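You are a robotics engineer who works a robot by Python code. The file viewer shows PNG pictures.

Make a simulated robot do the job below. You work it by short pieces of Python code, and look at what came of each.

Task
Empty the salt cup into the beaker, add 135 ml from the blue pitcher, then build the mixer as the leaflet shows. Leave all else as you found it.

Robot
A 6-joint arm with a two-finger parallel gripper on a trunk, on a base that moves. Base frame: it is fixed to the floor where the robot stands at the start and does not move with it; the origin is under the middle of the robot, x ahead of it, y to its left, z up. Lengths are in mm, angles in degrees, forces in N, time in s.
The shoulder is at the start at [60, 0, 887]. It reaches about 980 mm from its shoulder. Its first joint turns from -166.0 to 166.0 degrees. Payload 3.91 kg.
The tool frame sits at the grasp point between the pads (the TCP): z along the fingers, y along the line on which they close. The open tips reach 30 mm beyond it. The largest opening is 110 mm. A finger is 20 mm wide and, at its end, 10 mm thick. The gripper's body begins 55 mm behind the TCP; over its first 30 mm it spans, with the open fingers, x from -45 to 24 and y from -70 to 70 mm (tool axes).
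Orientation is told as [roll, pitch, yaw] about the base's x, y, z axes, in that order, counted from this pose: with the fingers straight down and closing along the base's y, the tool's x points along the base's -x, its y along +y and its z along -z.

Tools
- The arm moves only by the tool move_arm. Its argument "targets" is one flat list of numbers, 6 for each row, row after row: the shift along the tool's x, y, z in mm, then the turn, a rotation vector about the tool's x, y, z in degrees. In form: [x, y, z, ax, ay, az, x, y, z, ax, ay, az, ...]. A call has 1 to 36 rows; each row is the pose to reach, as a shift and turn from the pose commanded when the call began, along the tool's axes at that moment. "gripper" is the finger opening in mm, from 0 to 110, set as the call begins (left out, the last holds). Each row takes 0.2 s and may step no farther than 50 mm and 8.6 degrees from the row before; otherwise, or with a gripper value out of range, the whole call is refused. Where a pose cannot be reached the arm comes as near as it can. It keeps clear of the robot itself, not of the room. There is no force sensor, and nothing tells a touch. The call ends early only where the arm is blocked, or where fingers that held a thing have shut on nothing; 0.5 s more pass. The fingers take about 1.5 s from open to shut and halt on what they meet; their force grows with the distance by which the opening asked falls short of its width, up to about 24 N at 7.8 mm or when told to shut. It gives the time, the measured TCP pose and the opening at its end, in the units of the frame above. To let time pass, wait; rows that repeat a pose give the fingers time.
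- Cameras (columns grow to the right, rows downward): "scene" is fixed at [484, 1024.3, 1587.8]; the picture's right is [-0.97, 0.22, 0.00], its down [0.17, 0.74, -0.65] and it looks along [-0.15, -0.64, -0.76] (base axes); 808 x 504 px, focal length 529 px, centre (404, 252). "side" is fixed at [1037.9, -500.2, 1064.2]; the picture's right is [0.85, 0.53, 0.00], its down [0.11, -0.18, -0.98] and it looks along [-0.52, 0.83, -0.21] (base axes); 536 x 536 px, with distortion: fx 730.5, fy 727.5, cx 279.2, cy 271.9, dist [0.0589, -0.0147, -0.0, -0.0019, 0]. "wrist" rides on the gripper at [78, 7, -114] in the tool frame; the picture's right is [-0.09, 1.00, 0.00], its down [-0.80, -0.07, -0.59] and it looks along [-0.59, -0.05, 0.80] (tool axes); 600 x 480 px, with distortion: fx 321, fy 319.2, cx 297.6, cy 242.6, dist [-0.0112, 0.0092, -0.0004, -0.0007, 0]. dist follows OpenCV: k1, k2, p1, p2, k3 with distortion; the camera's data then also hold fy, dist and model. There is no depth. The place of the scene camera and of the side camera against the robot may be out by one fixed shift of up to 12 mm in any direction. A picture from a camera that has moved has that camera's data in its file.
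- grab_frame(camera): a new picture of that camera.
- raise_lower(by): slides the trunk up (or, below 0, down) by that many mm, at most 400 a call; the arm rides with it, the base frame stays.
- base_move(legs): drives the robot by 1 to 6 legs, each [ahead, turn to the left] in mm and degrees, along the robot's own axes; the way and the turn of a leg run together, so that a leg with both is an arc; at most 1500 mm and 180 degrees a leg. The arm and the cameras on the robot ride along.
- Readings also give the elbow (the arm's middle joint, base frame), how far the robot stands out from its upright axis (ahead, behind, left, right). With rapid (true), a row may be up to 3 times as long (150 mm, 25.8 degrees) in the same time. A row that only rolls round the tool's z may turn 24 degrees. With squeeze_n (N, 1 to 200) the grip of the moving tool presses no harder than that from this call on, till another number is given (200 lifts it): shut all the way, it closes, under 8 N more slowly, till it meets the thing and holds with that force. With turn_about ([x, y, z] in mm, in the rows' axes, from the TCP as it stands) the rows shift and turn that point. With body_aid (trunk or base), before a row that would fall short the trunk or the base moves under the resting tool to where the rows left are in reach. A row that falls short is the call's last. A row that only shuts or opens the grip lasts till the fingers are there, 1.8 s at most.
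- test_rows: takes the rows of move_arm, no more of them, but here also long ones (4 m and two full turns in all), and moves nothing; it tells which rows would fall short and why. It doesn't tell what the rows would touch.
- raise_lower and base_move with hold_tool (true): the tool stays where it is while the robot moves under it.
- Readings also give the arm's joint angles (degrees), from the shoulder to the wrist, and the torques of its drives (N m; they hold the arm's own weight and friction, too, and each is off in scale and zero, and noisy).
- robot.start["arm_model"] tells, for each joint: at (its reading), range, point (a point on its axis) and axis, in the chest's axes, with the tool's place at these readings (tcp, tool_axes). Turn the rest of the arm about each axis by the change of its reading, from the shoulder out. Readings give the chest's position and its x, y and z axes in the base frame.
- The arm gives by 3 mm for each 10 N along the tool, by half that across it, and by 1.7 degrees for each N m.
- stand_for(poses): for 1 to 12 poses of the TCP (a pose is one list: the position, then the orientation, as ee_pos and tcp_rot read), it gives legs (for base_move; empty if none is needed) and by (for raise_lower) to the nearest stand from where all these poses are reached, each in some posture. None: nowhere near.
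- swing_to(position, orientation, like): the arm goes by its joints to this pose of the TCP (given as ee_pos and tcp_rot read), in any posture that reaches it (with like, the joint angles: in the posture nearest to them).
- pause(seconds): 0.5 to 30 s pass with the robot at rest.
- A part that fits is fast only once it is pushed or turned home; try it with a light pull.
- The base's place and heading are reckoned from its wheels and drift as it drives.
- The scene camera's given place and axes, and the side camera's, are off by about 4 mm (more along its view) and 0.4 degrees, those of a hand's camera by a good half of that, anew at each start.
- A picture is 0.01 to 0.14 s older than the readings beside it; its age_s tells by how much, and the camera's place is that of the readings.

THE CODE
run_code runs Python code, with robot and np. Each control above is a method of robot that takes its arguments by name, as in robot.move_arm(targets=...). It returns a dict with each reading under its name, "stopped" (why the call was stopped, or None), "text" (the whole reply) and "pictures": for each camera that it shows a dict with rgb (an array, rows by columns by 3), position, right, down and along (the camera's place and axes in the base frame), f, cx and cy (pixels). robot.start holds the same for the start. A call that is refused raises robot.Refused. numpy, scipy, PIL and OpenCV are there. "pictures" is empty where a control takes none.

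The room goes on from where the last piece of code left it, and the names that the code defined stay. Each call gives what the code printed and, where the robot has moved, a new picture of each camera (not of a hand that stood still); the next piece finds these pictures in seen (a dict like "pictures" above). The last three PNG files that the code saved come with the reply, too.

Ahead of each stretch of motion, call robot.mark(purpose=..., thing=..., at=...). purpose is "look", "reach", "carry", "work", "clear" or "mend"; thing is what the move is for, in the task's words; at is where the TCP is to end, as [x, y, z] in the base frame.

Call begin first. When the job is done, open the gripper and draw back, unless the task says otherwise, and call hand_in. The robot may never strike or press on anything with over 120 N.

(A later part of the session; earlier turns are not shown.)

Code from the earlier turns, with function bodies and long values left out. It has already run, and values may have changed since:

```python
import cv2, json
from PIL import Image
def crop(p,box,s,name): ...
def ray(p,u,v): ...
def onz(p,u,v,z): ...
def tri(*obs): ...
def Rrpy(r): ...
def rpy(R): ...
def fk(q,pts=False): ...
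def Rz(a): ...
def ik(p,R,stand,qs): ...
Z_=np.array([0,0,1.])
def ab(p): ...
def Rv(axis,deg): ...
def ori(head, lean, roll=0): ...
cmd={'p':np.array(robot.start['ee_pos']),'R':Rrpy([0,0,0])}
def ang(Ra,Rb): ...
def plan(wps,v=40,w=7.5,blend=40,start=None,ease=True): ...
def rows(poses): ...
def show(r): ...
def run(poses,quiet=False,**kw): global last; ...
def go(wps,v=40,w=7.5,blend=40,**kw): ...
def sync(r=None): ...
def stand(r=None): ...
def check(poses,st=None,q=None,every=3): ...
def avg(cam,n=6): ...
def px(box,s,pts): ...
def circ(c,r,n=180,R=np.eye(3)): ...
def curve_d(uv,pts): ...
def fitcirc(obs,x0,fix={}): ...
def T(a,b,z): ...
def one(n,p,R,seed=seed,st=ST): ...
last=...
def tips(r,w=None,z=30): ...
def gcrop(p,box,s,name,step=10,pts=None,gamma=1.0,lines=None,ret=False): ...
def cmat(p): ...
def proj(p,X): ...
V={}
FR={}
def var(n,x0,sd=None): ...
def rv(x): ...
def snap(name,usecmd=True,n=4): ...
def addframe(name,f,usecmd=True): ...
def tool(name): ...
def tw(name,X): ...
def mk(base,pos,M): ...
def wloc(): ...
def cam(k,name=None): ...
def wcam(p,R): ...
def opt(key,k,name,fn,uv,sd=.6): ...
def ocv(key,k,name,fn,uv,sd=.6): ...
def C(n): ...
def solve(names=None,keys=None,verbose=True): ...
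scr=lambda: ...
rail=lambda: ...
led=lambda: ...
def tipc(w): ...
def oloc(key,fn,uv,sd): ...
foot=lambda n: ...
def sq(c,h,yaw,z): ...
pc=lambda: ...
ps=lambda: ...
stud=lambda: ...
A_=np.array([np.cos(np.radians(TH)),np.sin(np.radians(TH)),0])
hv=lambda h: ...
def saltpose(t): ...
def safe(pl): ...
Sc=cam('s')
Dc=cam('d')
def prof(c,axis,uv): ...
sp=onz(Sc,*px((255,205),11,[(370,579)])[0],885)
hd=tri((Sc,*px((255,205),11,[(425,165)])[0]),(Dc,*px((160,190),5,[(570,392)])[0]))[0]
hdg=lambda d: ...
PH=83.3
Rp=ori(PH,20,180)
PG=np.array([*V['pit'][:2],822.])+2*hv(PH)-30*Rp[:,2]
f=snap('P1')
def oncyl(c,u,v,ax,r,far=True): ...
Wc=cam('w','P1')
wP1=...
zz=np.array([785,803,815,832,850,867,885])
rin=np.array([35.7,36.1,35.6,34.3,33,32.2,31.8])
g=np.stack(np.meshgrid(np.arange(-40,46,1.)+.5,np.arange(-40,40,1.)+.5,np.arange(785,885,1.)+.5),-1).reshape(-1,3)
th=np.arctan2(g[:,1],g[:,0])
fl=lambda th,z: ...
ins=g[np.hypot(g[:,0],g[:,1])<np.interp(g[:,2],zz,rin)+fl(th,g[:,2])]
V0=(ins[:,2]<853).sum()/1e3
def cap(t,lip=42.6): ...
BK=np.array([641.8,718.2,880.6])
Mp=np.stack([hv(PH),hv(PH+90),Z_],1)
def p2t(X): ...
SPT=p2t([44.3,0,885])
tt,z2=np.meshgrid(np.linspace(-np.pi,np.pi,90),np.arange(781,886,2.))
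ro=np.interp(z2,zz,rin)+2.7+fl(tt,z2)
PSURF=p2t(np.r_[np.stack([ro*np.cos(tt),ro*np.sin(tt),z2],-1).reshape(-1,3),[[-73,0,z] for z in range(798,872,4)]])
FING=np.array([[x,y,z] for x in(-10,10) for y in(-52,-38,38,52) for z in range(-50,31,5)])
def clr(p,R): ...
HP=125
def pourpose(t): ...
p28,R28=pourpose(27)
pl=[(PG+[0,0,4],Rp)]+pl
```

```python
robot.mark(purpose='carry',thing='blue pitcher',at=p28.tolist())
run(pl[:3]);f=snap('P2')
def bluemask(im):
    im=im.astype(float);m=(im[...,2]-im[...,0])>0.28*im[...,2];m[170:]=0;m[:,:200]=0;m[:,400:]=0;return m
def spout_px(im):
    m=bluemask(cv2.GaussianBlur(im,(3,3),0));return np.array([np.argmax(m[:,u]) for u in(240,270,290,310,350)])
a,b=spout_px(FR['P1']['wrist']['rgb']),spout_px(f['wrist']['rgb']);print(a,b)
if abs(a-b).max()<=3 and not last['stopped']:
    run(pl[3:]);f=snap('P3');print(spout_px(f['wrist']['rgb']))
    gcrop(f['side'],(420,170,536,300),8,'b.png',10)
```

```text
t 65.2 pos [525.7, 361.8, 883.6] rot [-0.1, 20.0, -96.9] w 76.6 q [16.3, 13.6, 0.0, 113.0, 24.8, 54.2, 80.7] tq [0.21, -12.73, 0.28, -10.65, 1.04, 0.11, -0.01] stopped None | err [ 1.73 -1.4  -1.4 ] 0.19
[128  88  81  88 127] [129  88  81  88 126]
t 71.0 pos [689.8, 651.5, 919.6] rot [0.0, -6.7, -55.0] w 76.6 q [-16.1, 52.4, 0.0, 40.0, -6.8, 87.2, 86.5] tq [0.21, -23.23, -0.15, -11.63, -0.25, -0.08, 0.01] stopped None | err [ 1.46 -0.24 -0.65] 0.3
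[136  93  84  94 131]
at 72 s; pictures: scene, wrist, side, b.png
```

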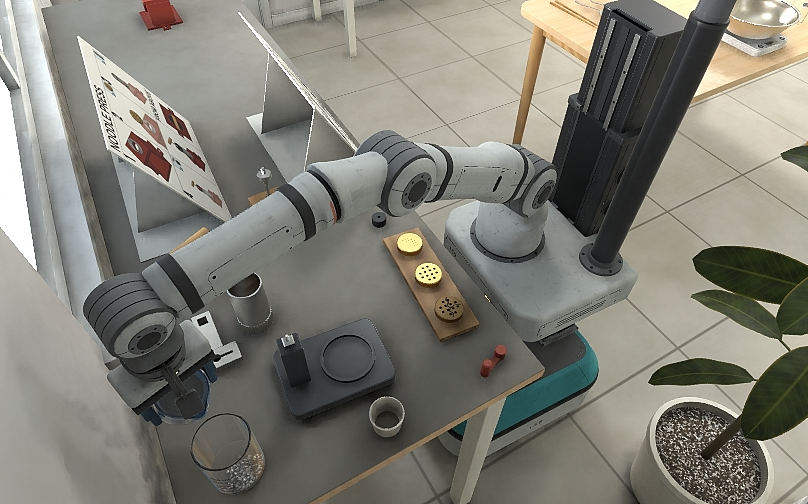

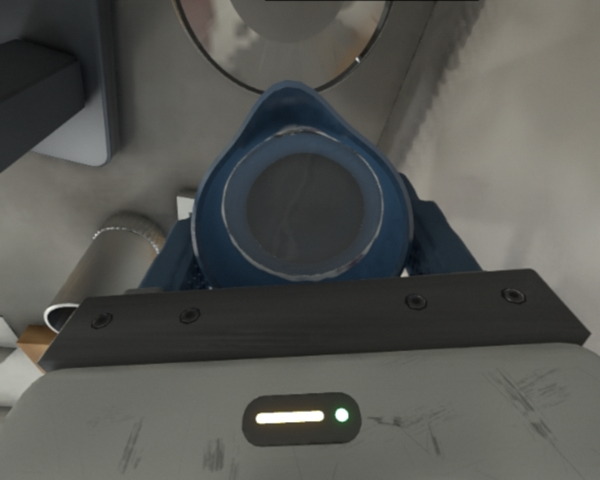

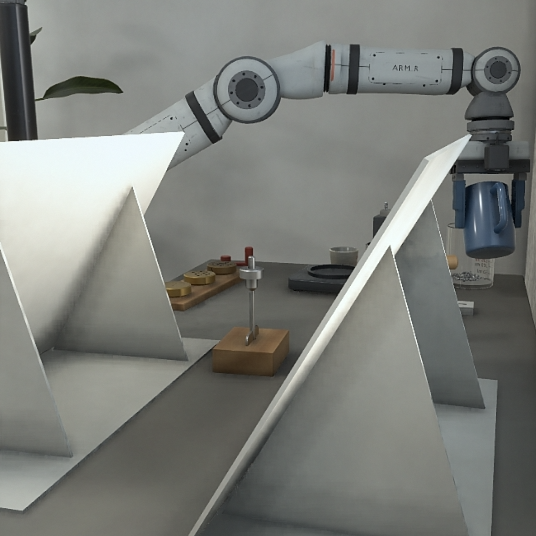

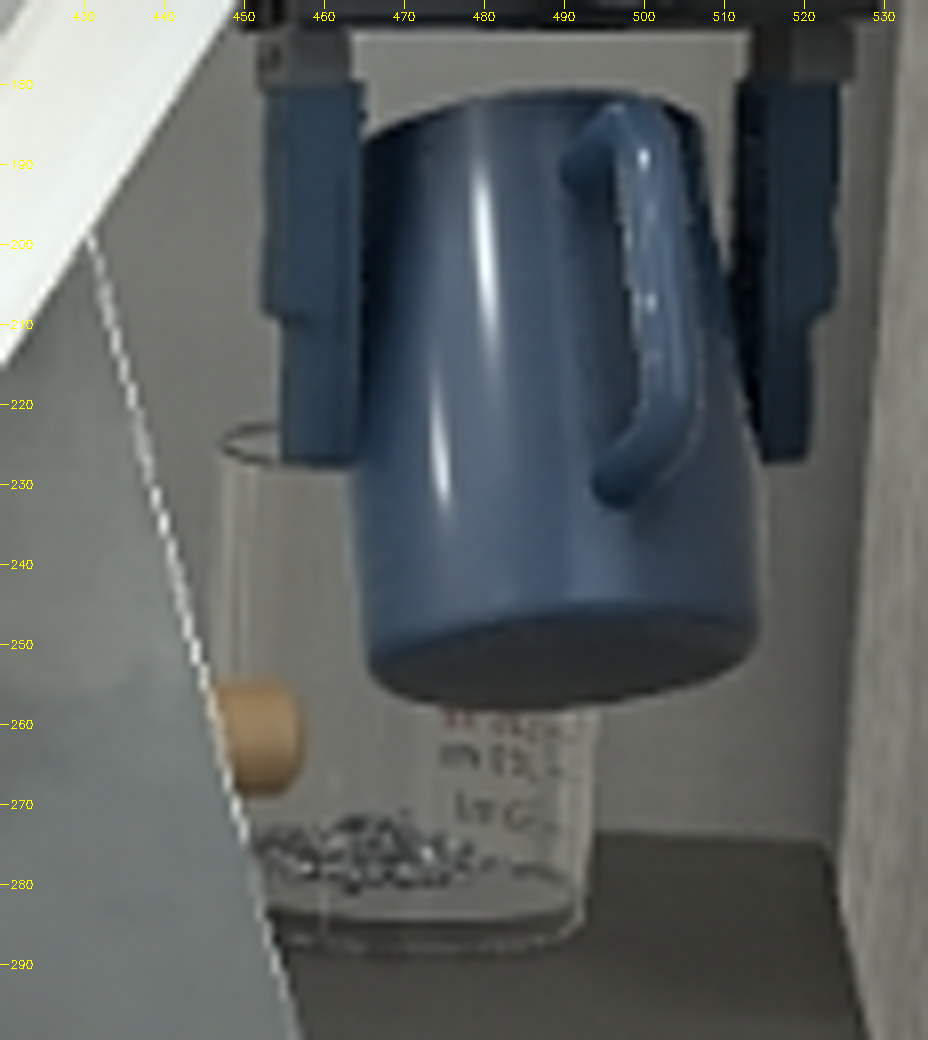

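```python
def pourpose(t):
    R=ori(HP,20-t,180);h=np.interp(t,[0,20,30,40,50,60,70,80],[110,58,43,34,26,20,14,12]);s=np.interp(t,[0,20,30,40,60,80],[-40,-22,-16,-12,-11,-11])
    return BK+s*hv(HP)+[0,0,h]-R@SPT,R
def lvl(ml,r=36.5): return circ([*V['bk'][:2],784.6+ml/4.18],r)
def level_view(f,mls):
    a=gcrop(f['side'],(440,215,505,295),10,None,10,ret=True);b=gcrop(f['side'],(440,215,505,295),10,None,10,lines=[proj(cam('d'),lvl(m)) for m in mls],ret=True)
    Image.fromarray(np.hstack([a,b])).save('a.png')
robot.mark(purpose='work',thing='blue pitcher',at=pourpose(60)[0].tolist())
run([pourpose(t) for t in [30,33,36,38,40,41.5,43,44.5,46,47.5,49,50,51,52]])
f=snap('P4');level_view(f,[50,100])
```

```text
t 74.8 pos [682.9, 660.2, 924.6] rot [0.1, -31.9, -54.9] w 76.6 q [-23.8, 52.1, 0.0, 44.4, -31.9, 86.5, 96.6] tq [0.25, -23.51, 0.16, -11.55, -1.61, 0.09, 0.04] stopped None | err [ 0.27  0.32 -0.79] 0.2
at 77 s; pictures: scene, wrist, side, a.png
```

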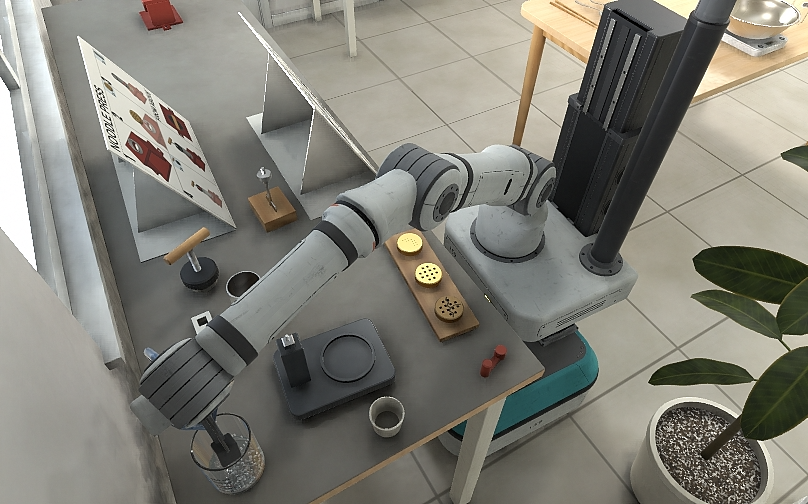

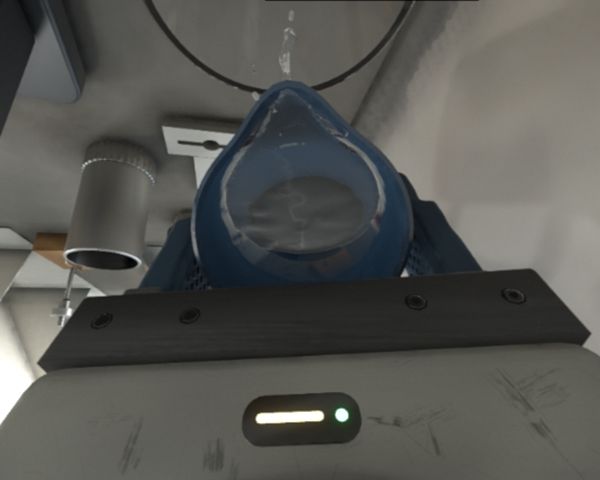

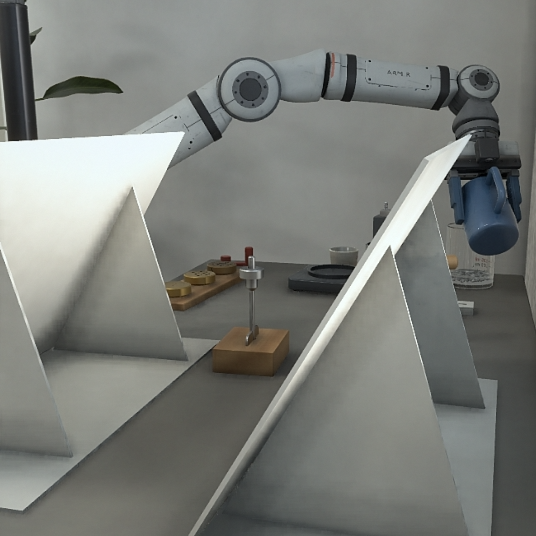

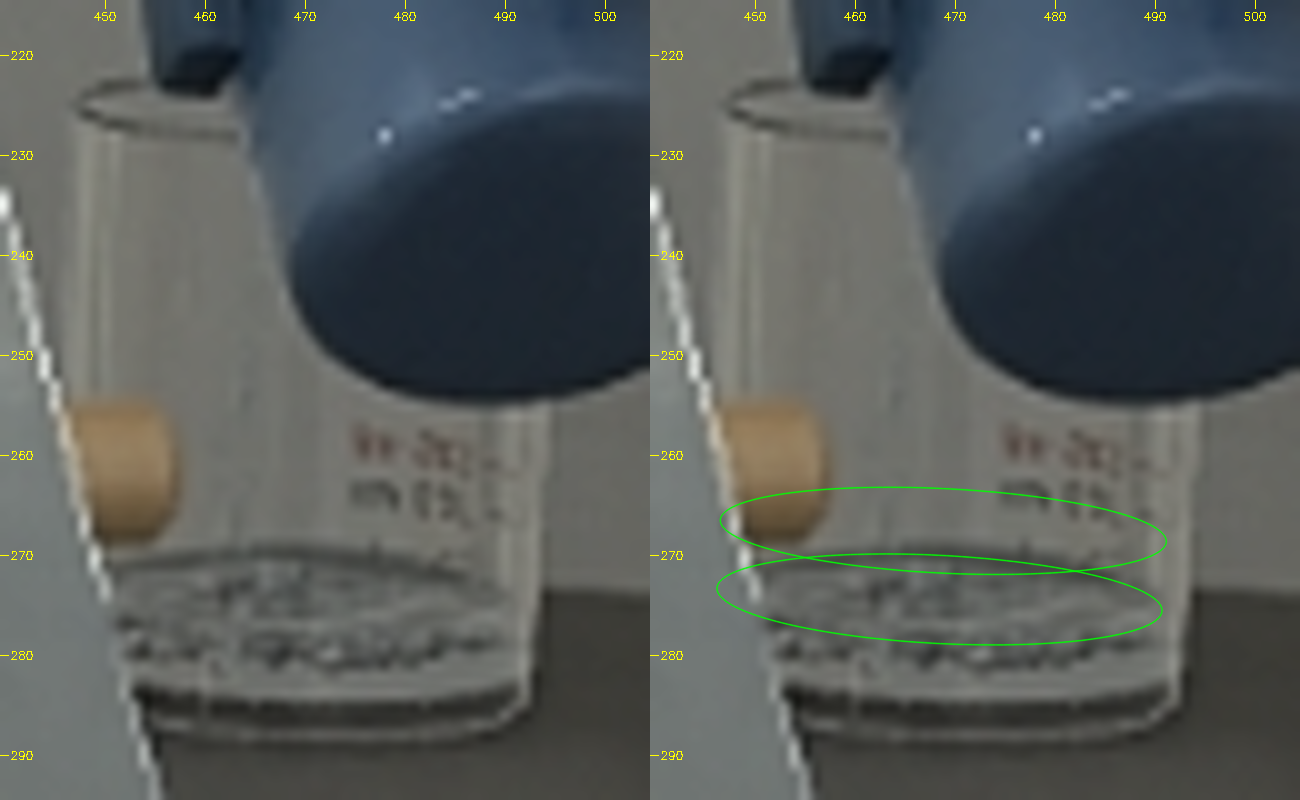

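```python
def quick():
    return {c:robot.grab_frame(camera=c)['pictures'][c] for c in('side','wrist','scene')}
f=quick();level_view(f,[60,135])
a=gcrop(FR['P4']['wrist'],(200,0,380,150),4,None,20,gamma=.7,ret=True);b=gcrop(f['wrist'],(200,0,380,150),4,None,20,gamma=.7,ret=True)
Image.fromarray(np.hstack([a,b])).save('b.png')
gcrop(f['scene'],(150,390,290,504),7,'c.png',20)
```

```text
at 81 s; pictures: a.png, b.png, c.png
```

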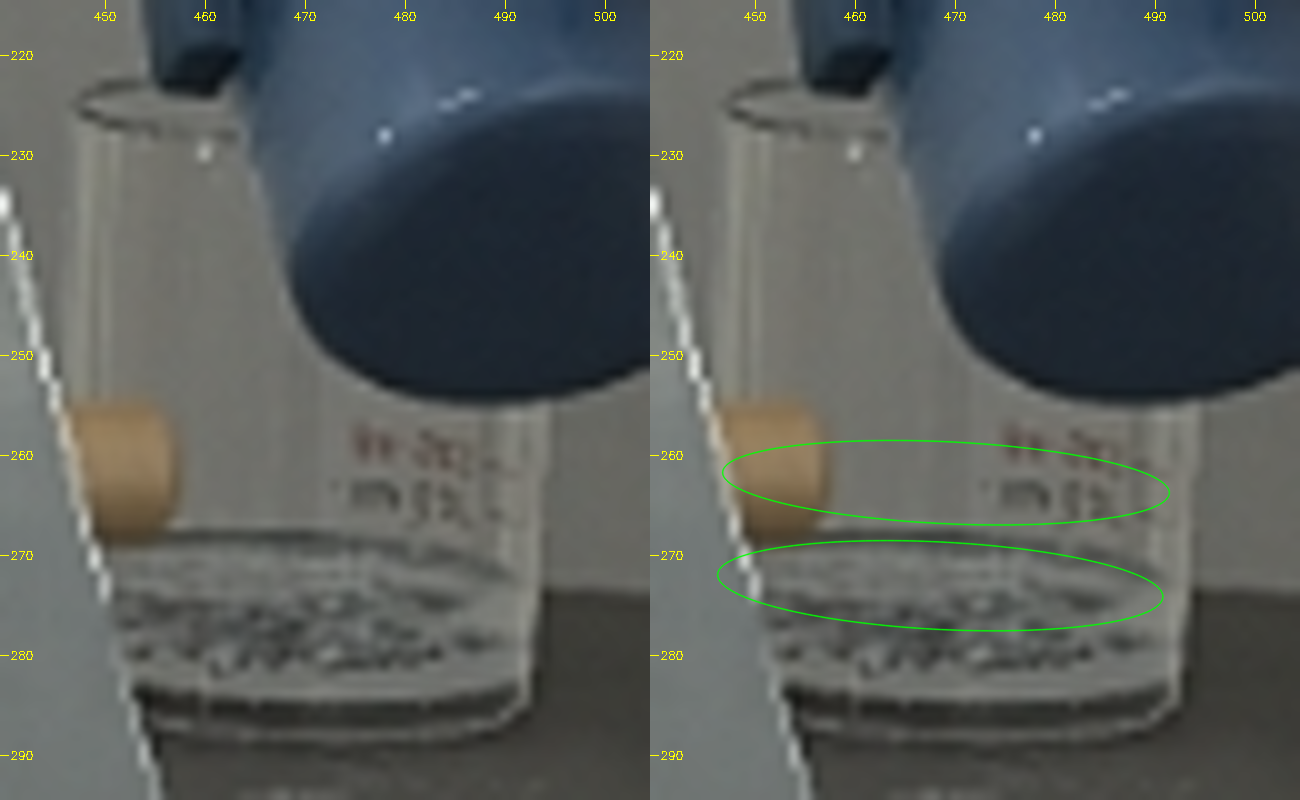

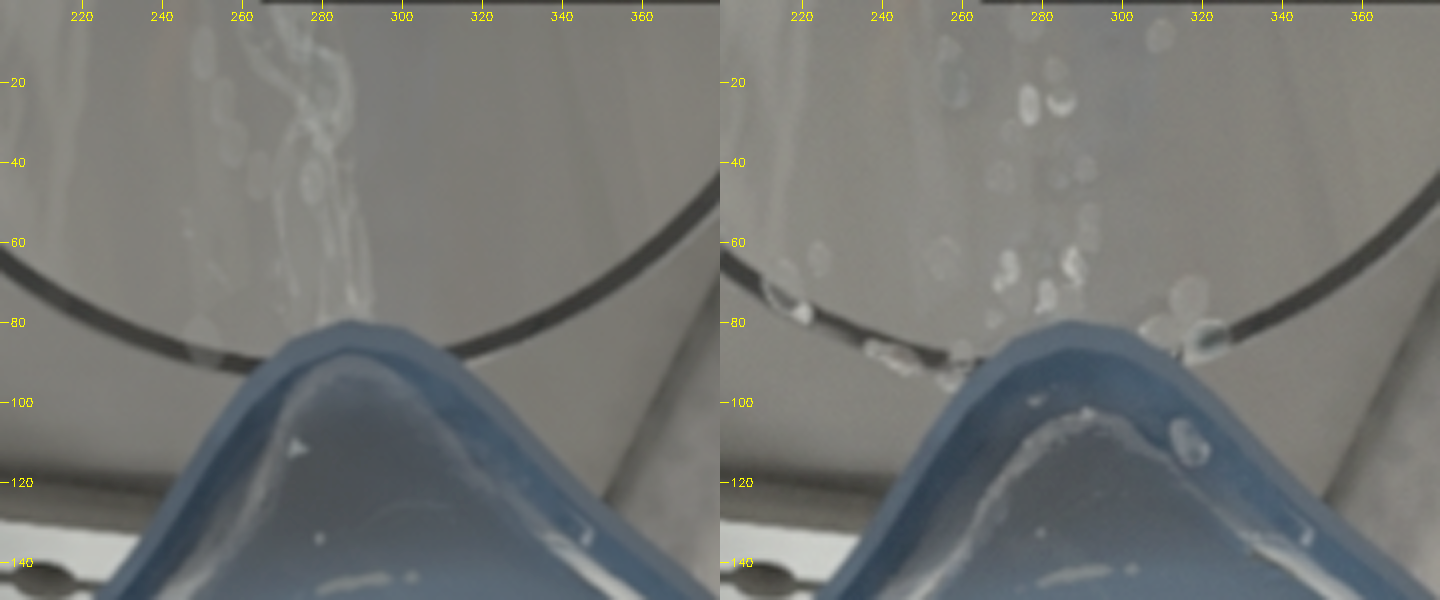

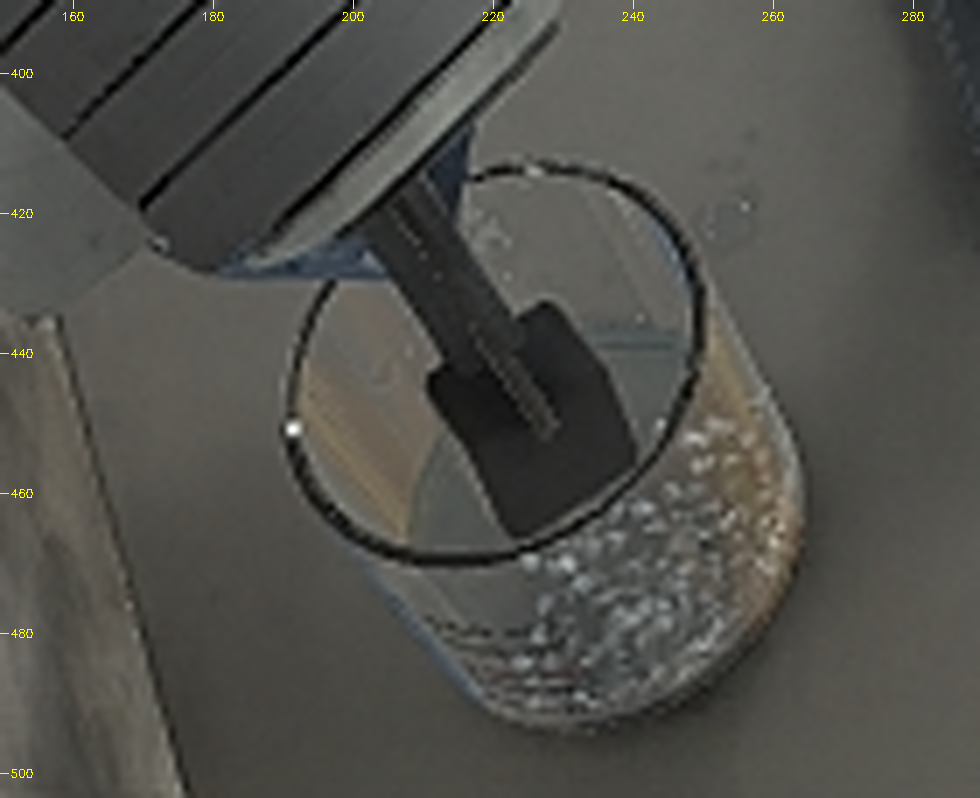

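```python
import time
from scipy.ndimage import map_coordinates
def pp(t,s,c=9):
    R=ori(HP,20-t,180);h=30
    for _ in range(5):
        p=BK+s*hv(HP)+[0,0,h+(25 if _==0 else 0)]-R@SPT;h=h+(25 if _==0 else 0);h-=(clr(p,R)[0]-c)/np.sin(np.radians(max(t,35)))
    return BK+s*hv(HP)+[0,0,h]-R@SPT,R
MLS=np.arange(166,39,-1.);Dc=cam('d');ARC=[]
for m in MLS:
    uv=proj(Dc,lvl(m));k=np.polyfit(uv[:,0],uv[:,1],1);far=uv[uv[:,1]<np.polyval(k,uv[:,0])];far=far[np.argsort(far[:,0])];us=np.arange(459,477.)
    ARC.append([np.interp(us,far[:,0],far[:,1]),us])
ARC=np.array(ARC).transpose(1,0,2);REF=FR['C4']['side']['rgb'].mean(2)
def level(p):
    d=np.median(map_coordinates(REF-p['rgb'].mean(2),ARC,order=1),1);d=d-np.median(d[:8]);k=np.argmax(d>11)
    return MLS[k] if d.max()>11 else np.nan
down=[pp(54,-5),pp(56.5,0),pp(59,3),pp(61,3),pp(62.5,3),pp(63.5,3)];back=[pp(56,3),pp(48,1),pp(41,-2),pp(37,-4)]
print([np.round(clr(*x)[0],1) for x in down+back])
l0=level(robot.grab_frame(camera='side')['pictures']['side']);print('levels',level(FR['P4']['side']),level(f['side']),l0)
TR=[]
if 60<l0<85:
    r=run(down)
    for i in range(16):
        g=robot.grab_frame(camera='side');l=level(g['pictures']['side']);TR.append((l,g))
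        ls=[x for x,_ in TR if x==x]
        rate=(ls[-1]-ls[-4])/3 if len(ls)>=4 else 4
        if l+2.8*np.clip(rate,1,4)>=141: break
    run(back)
    print([x for x,_ in TR])
    f=quick();print('final',level(f['side']));level_view(f,[135])
    gcrop(f['scene'],(150,370,290,504),7,'c.png',20)
```

```text
[np.float64(9.0), np.float64(9.0), np.float64(9.0), np.float64(9.0), np.float64(9.0), np.float64(9.0), np.float64(9.0), np.float64(9.0), np.float64(9.0), np.float64(9.0)]
levels 60.0 70.0 70.0
t 86.8 pos [671.8, 677.4, 934.4] rot [0.2, -43.5, -55.2] w 76.6 q [-27.9, 53.6, 0.0, 43.7, -43.0, 90.0, 101.0] tq [-0.16, -22.35, 0.0, -10.97, -1.75, 0.31, -0.03] stopped None | err [ 0.4   1.47 -0.4 ] 0.16
t 89.5 pos [680.8, 664.4, 936.6] rot [0.1, -17.0, -55.2] w 76.6 q [-20.2, 52.1, 0.0, 39.2, -17.0, 88.7, 90.7] tq [0.31, -22.68, 0.31, -12.11, -0.88, 0.03, 0.07] stopped None | err [0.61 1.02 1.03] 0.2
[np.float64(102.0), np.float64(119.0), np.float64(120.0), np.float64(121.0), np.float64(126.0), np.float64(134.0)]
final 127.0
at 90 s; pictures: scene, wrist, side, a.png, c.png
```

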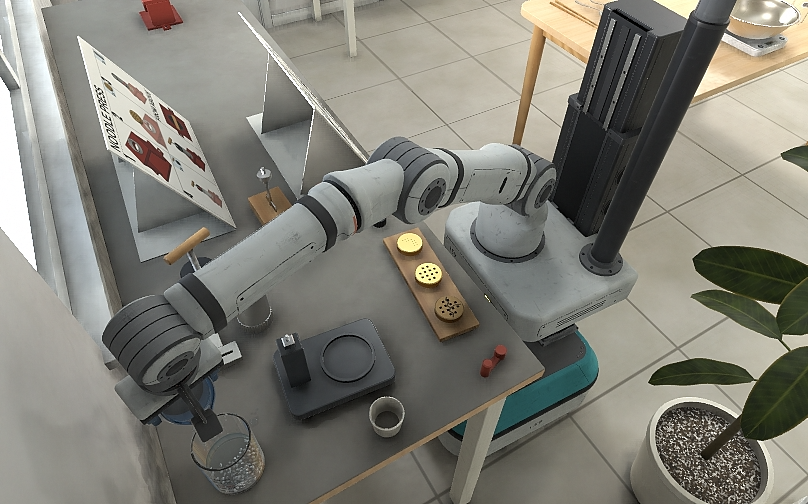

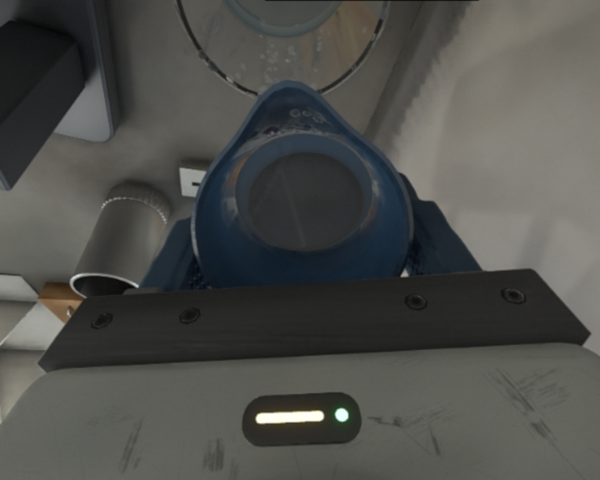

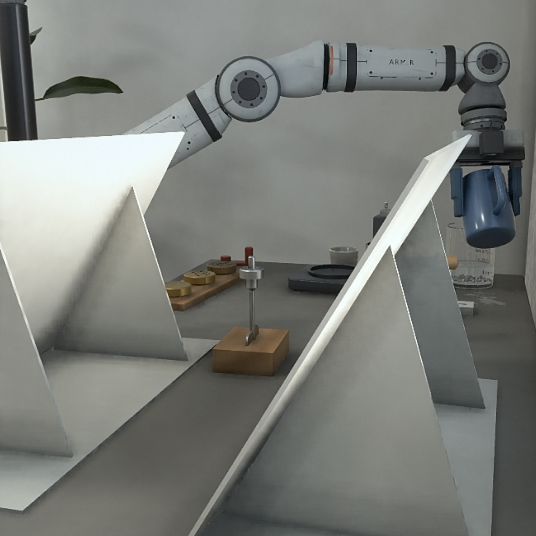

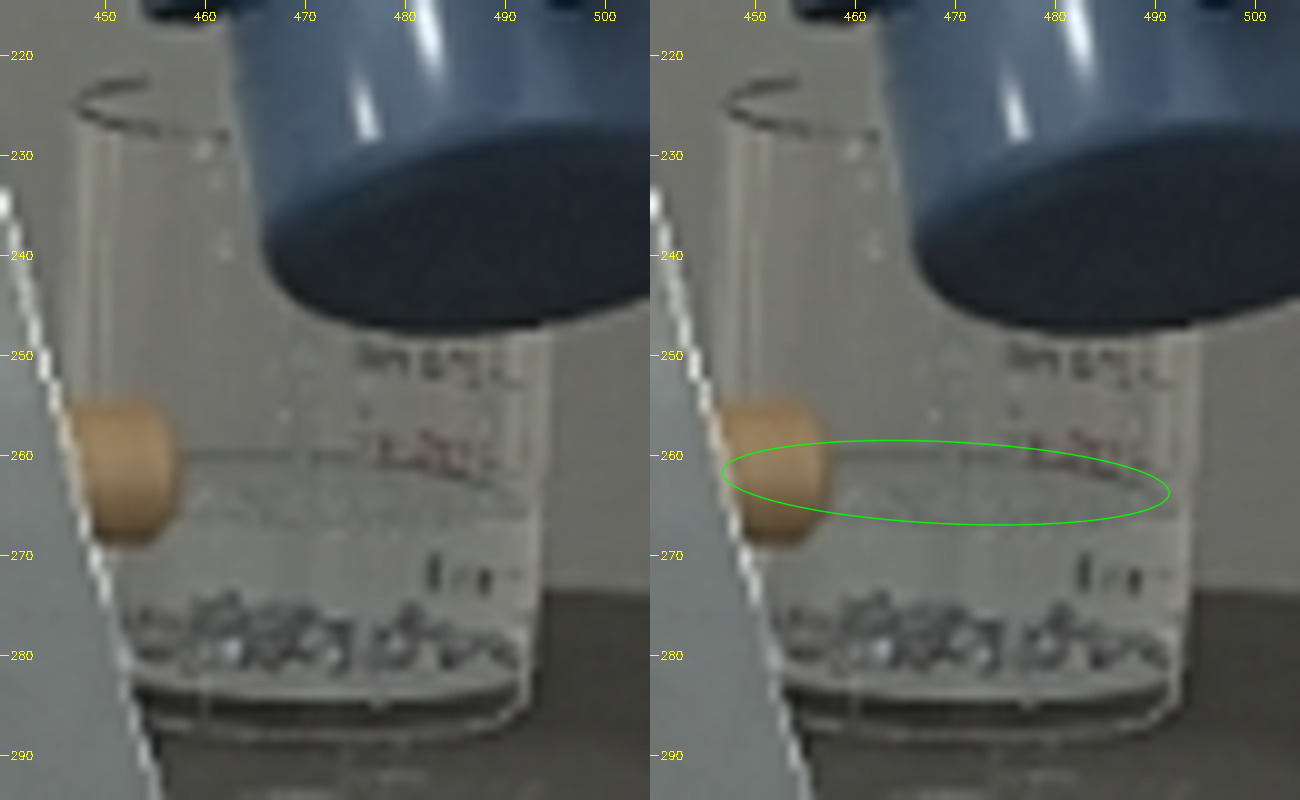

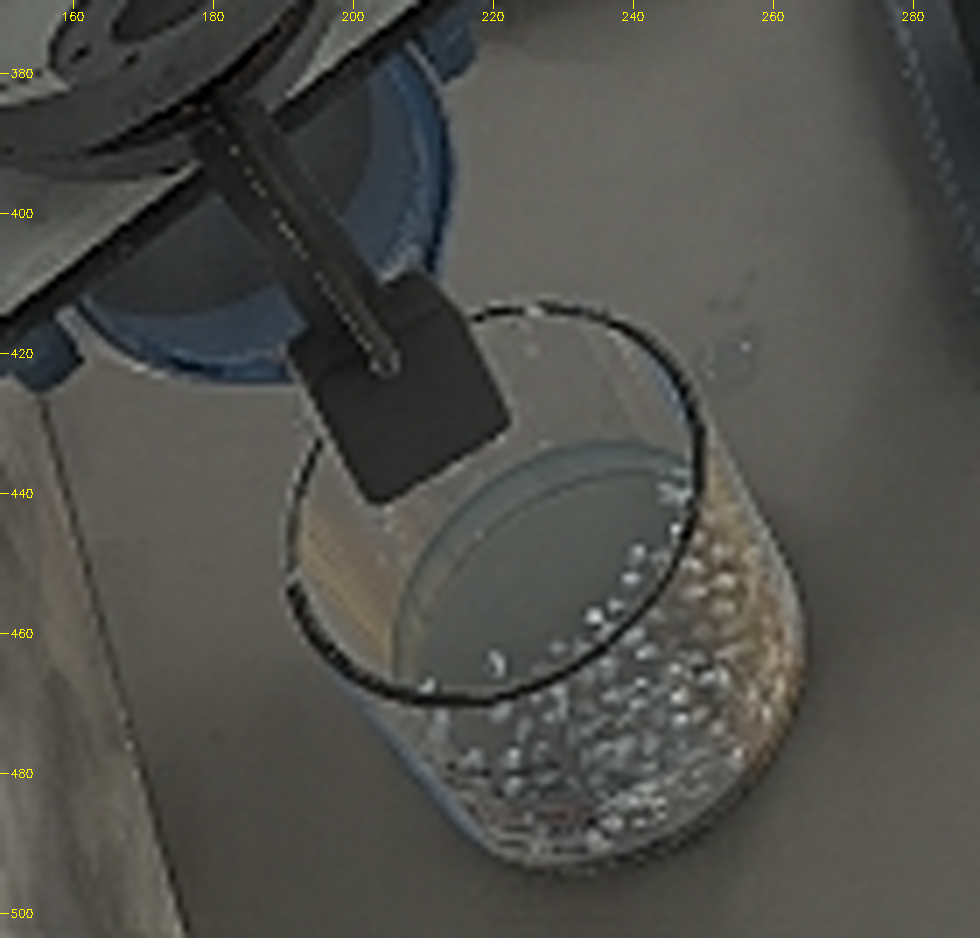

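```python
f=snap('P5',n=6);print(level(f['side']))
Wc=cam('w','P5')
gcrop(f['wrist'],(160,0,440,290),4,'a.png',20,lines=[proj(Wc,circ(BK,38))],gamma=.7)
a=gcrop(f['side'],(440,240,530,325),7,None,10,ret=True,gamma=.8);b=gcrop(FR['C4']['side'],(440,240,530,325),7,None,10,ret=True,gamma=.8)
Image.fromarray(np.hstack([a,b])).save('b.png')
gcrop(FR['P3']['wrist'],(160,0,440,290),4,'c.png',20,gamma=.7)
Sc=cam('s')
pts=px((150,370),7,[(610,441),(530,460),(460,508),(410,580),(393,650),(680,457)])
print(fitcirc([(Sc,pts)],[*V['bk'][:2],815,36.5],{0:V['bk'][0],1:V['bk'][1],3:36.5}))
print(np.median(map_coordinates(REF-f['side']['rgb'].mean(2),ARC,order=1),1)[20:60].round(0),MLS[20])
```

```text
126.0
(array([641.65, 719.21, 817.36,  36.5 ]), 0.12)
[ 3.  3.  4.  4.  4.  4.  4.  4.  3.  3.  3.  3.  4.  4.  6.  7.  9. 11. 12. 14. 16. 18. 20. 19. 18. 16. 15. 13. 12. 11. 10.  9.  9.  8.  7.  6.  6.
  5.  5.  5.] 146.0
at 90 s; pictures: a.png, b.png, c.png
```

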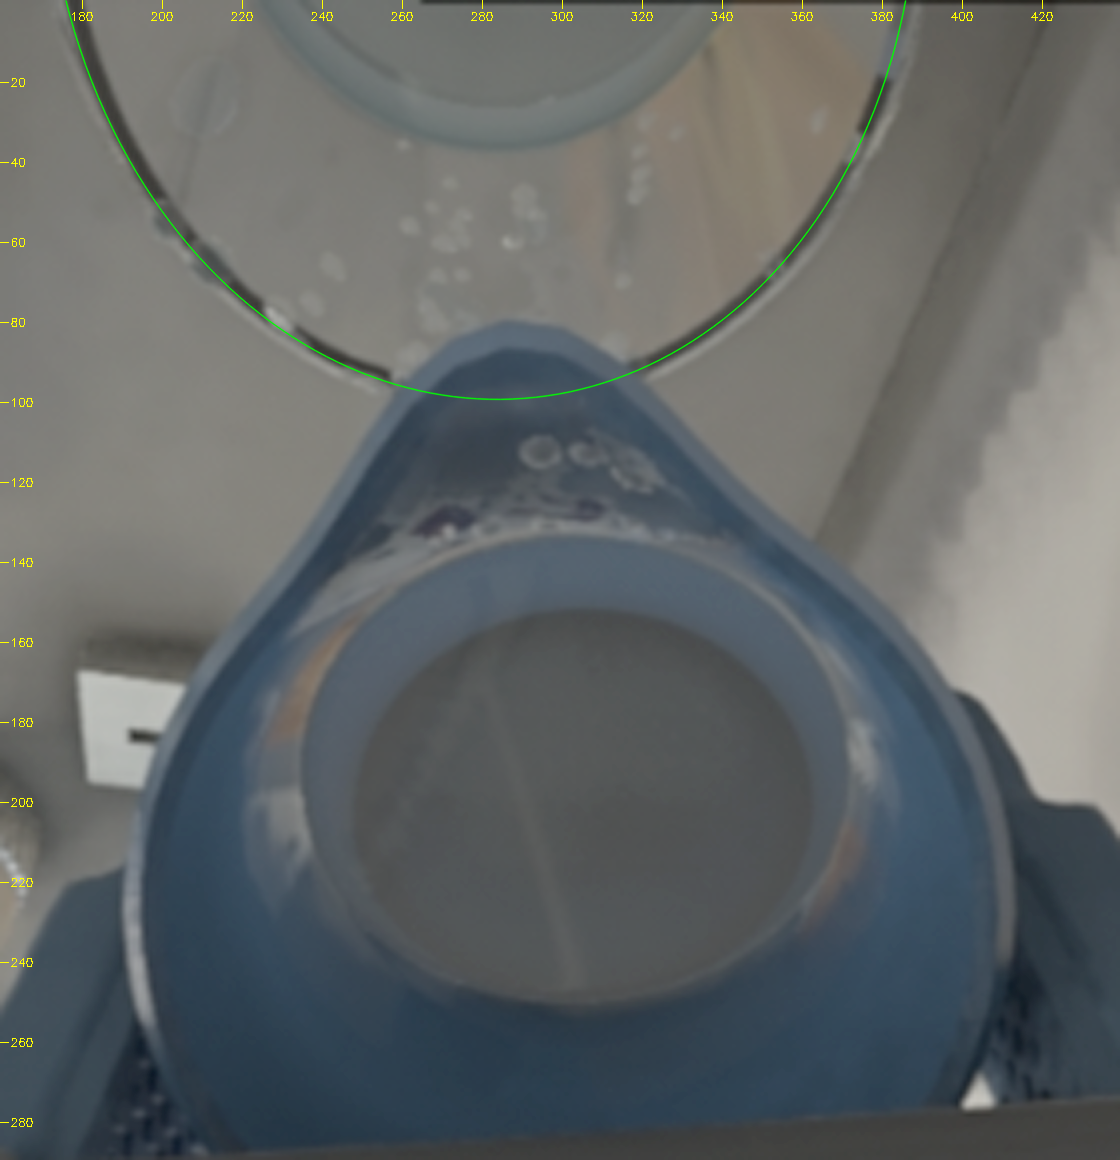

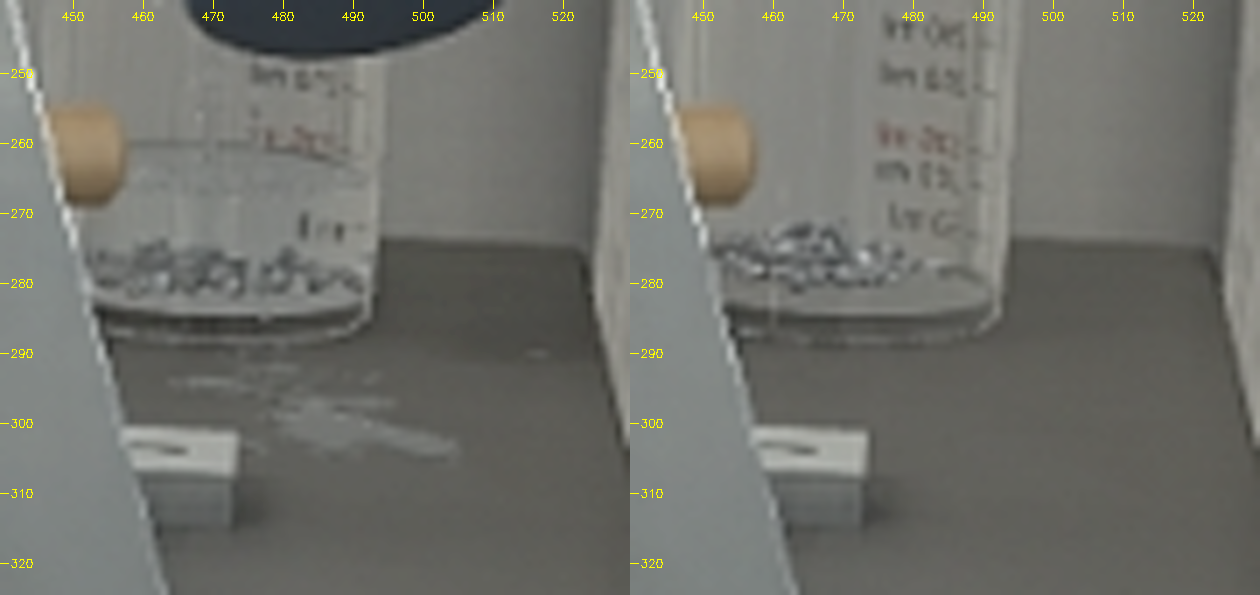

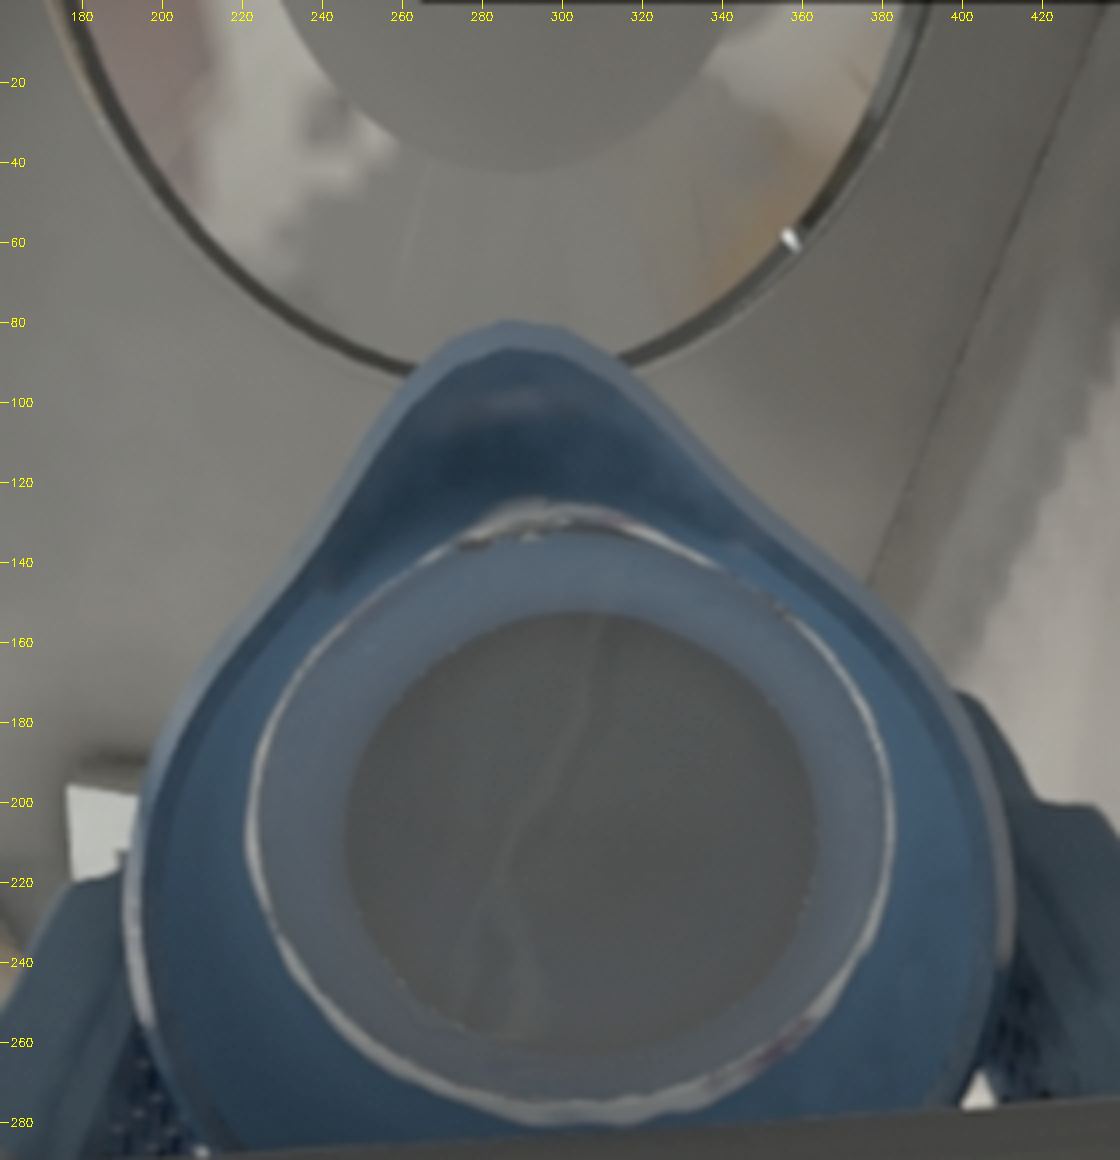

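```python
fr=[FR['P3']['side'],FR['P4']['side']]+[g['pictures']['side'] for _,g in TR[::2]]+[TR[-1][1]['pictures']['side'],FR['P5']['side'],seen['side']]
ims=[gcrop(x,(445,215,515,315),5,None,20,ret=True,gamma=.8) for x in fr]
Image.fromarray(np.vstack([np.hstack(ims[:4]),np.hstack(ims[4:])])).save('a.png')
d8=avg('side',8)
def stretch(im,lo,hi): return np.clip((im.astype(float)-lo)/(hi-lo)*255,0,255).astype(np.uint8)
a=gcrop(stretch(d8['rgb'],75,135),(450,248,498,290),14,None,5,ret=True);b=gcrop(stretch(FR['C4']['side']['rgb'],75,135),(450,248,498,290),14,None,5,ret=True,lines=[proj(Dc,lvl(135))])
Image.fromarray(np.hstack([a,b])).save('b.png')
print([ab(onz(Dc,u,v,781)) for u,v in[(485,300),(503,304),(470,294),(478,289)]],ab(BK))
```

```text
[array([857.65, 378.12, 781.  ]), array([883.83, 359.92, 781.  ]), array([834.52, 412.15, 781.  ]), array([846.38, 451.32, 781.  ])] [828.92 490.52 880.6 ]
at 90 s; pictures: a.png, b.png
```

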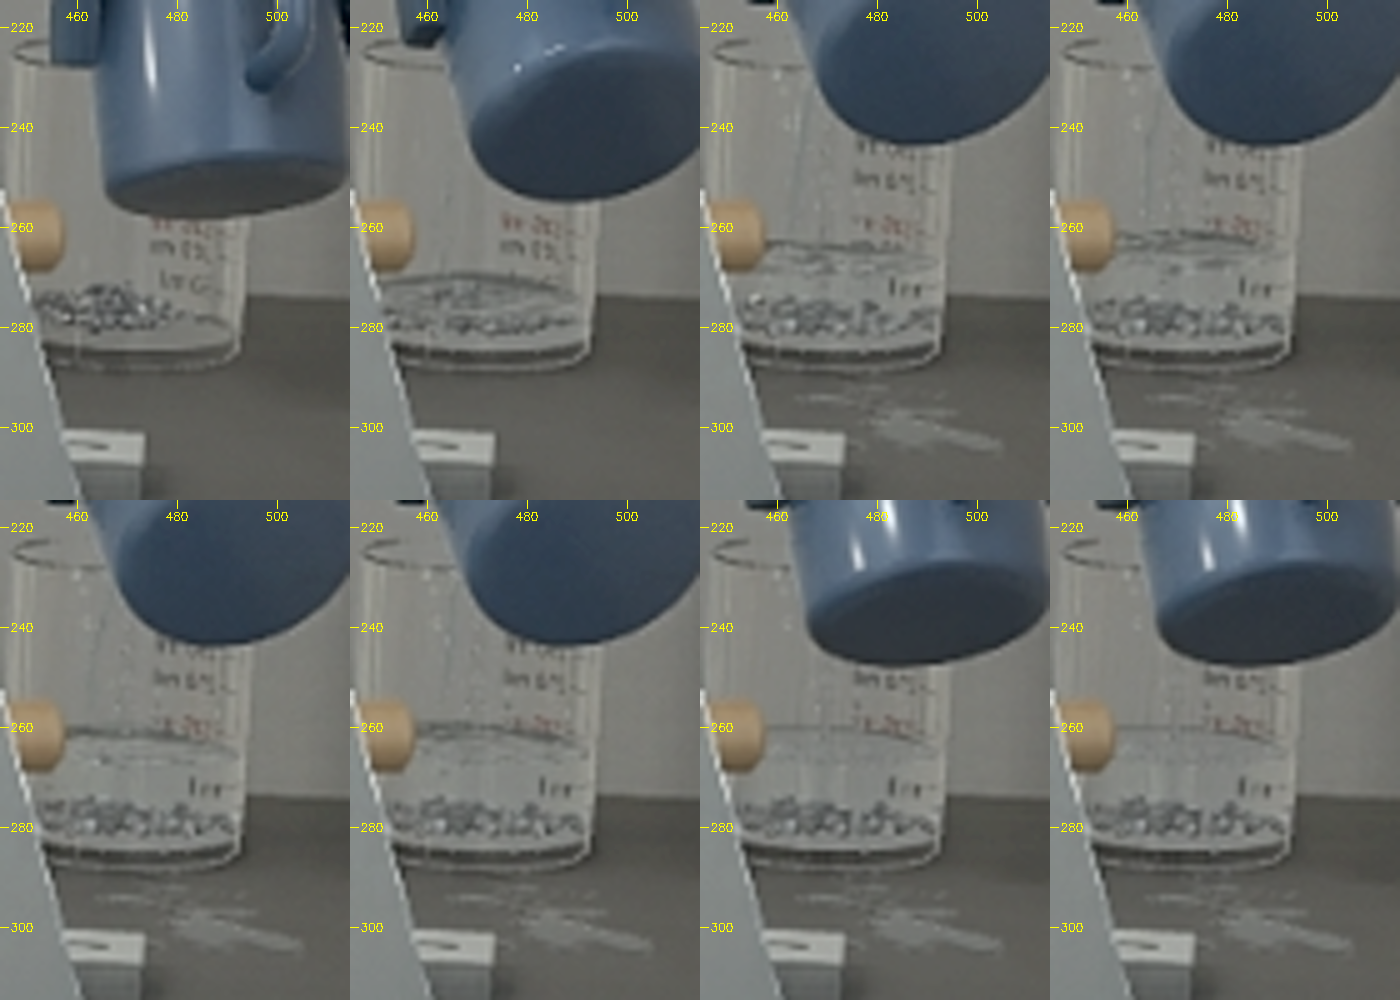

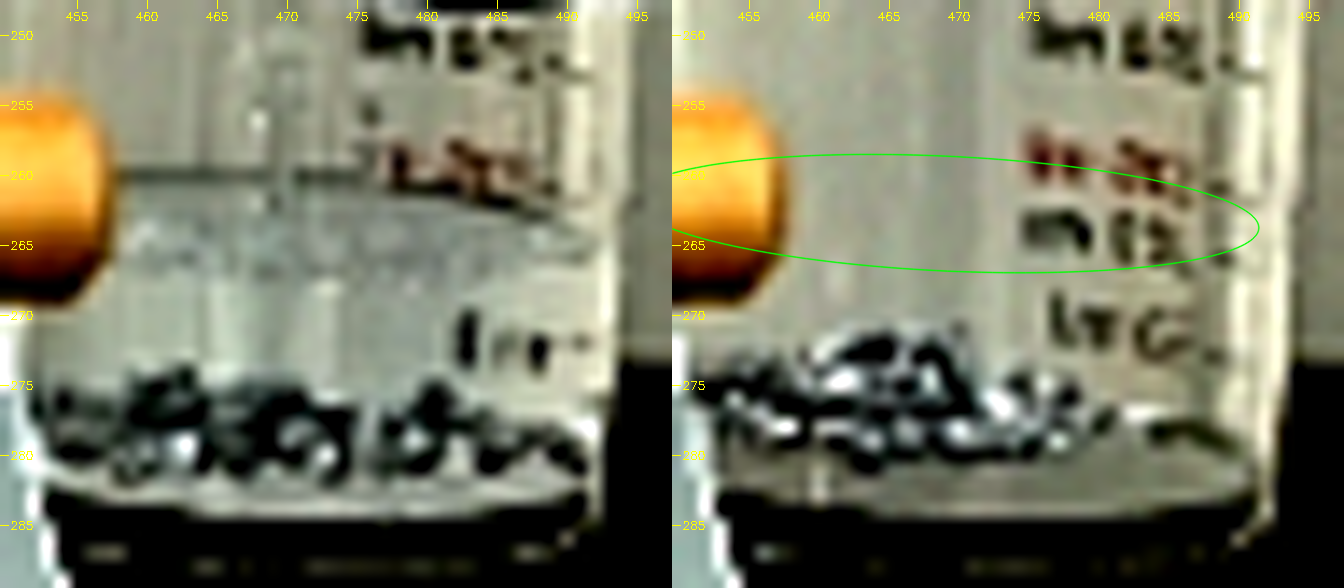

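```python
dip=[pp(43,-2),pp(49,0),pp(54,2),pp(58,3),pp(61,4),pp(63,4),pp(65,4),pp(66,4),pp(66.4,4),pp(66.5,4),pp(58.5,4),pp(50.5,2),pp(44,0),pp(40,-2)]
robot.mark(purpose='work',thing='blue pitcher',at=dip[-1][0].tolist())
run(dip)
time.sleep(1.0)
f=snap('P6');d8=avg('side',6);print(level(d8))
d=np.median(map_coordinates(REF-d8['rgb'].mean(2),ARC,order=1),1);print('band',MLS[np.argmax(d[:70])])
a=gcrop(stretch(d8['rgb'],75,135),(450,248,498,290),14,None,5,ret=True);b=gcrop(stretch(d8['rgb'],75,135),(450,248,498,290),14,None,5,ret=True,lines=[proj(Dc,lvl(135))])
Image.fromarray(np.hstack([a,b])).save('b.png')
a=gcrop(d8,(440,240,530,325),7,None,10,ret=True,gamma=.8);b=gcrop(FR['P5']['side'],(440,240,530,325),7,None,10,ret=True,gamma=.8)
Image.fromarray(np.hstack([a,b])).save('a.png')
```

```text
t 93.3 pos [679.1, 666.4, 936.0] rot [0.0, -20.0, -55.1] w 76.6 q [-21.2, 52.2, 0.0, 39.6, -20.0, 88.8, 91.8] tq [0.7, -22.65, -0.05, -10.93, -0.83, 0.08, 0.05] stopped None | err [ 0.22  1.15 -0.14] 0.1
136.0
band 132.0
at 94 s; pictures: scene, wrist, side, b.png, a.png
```

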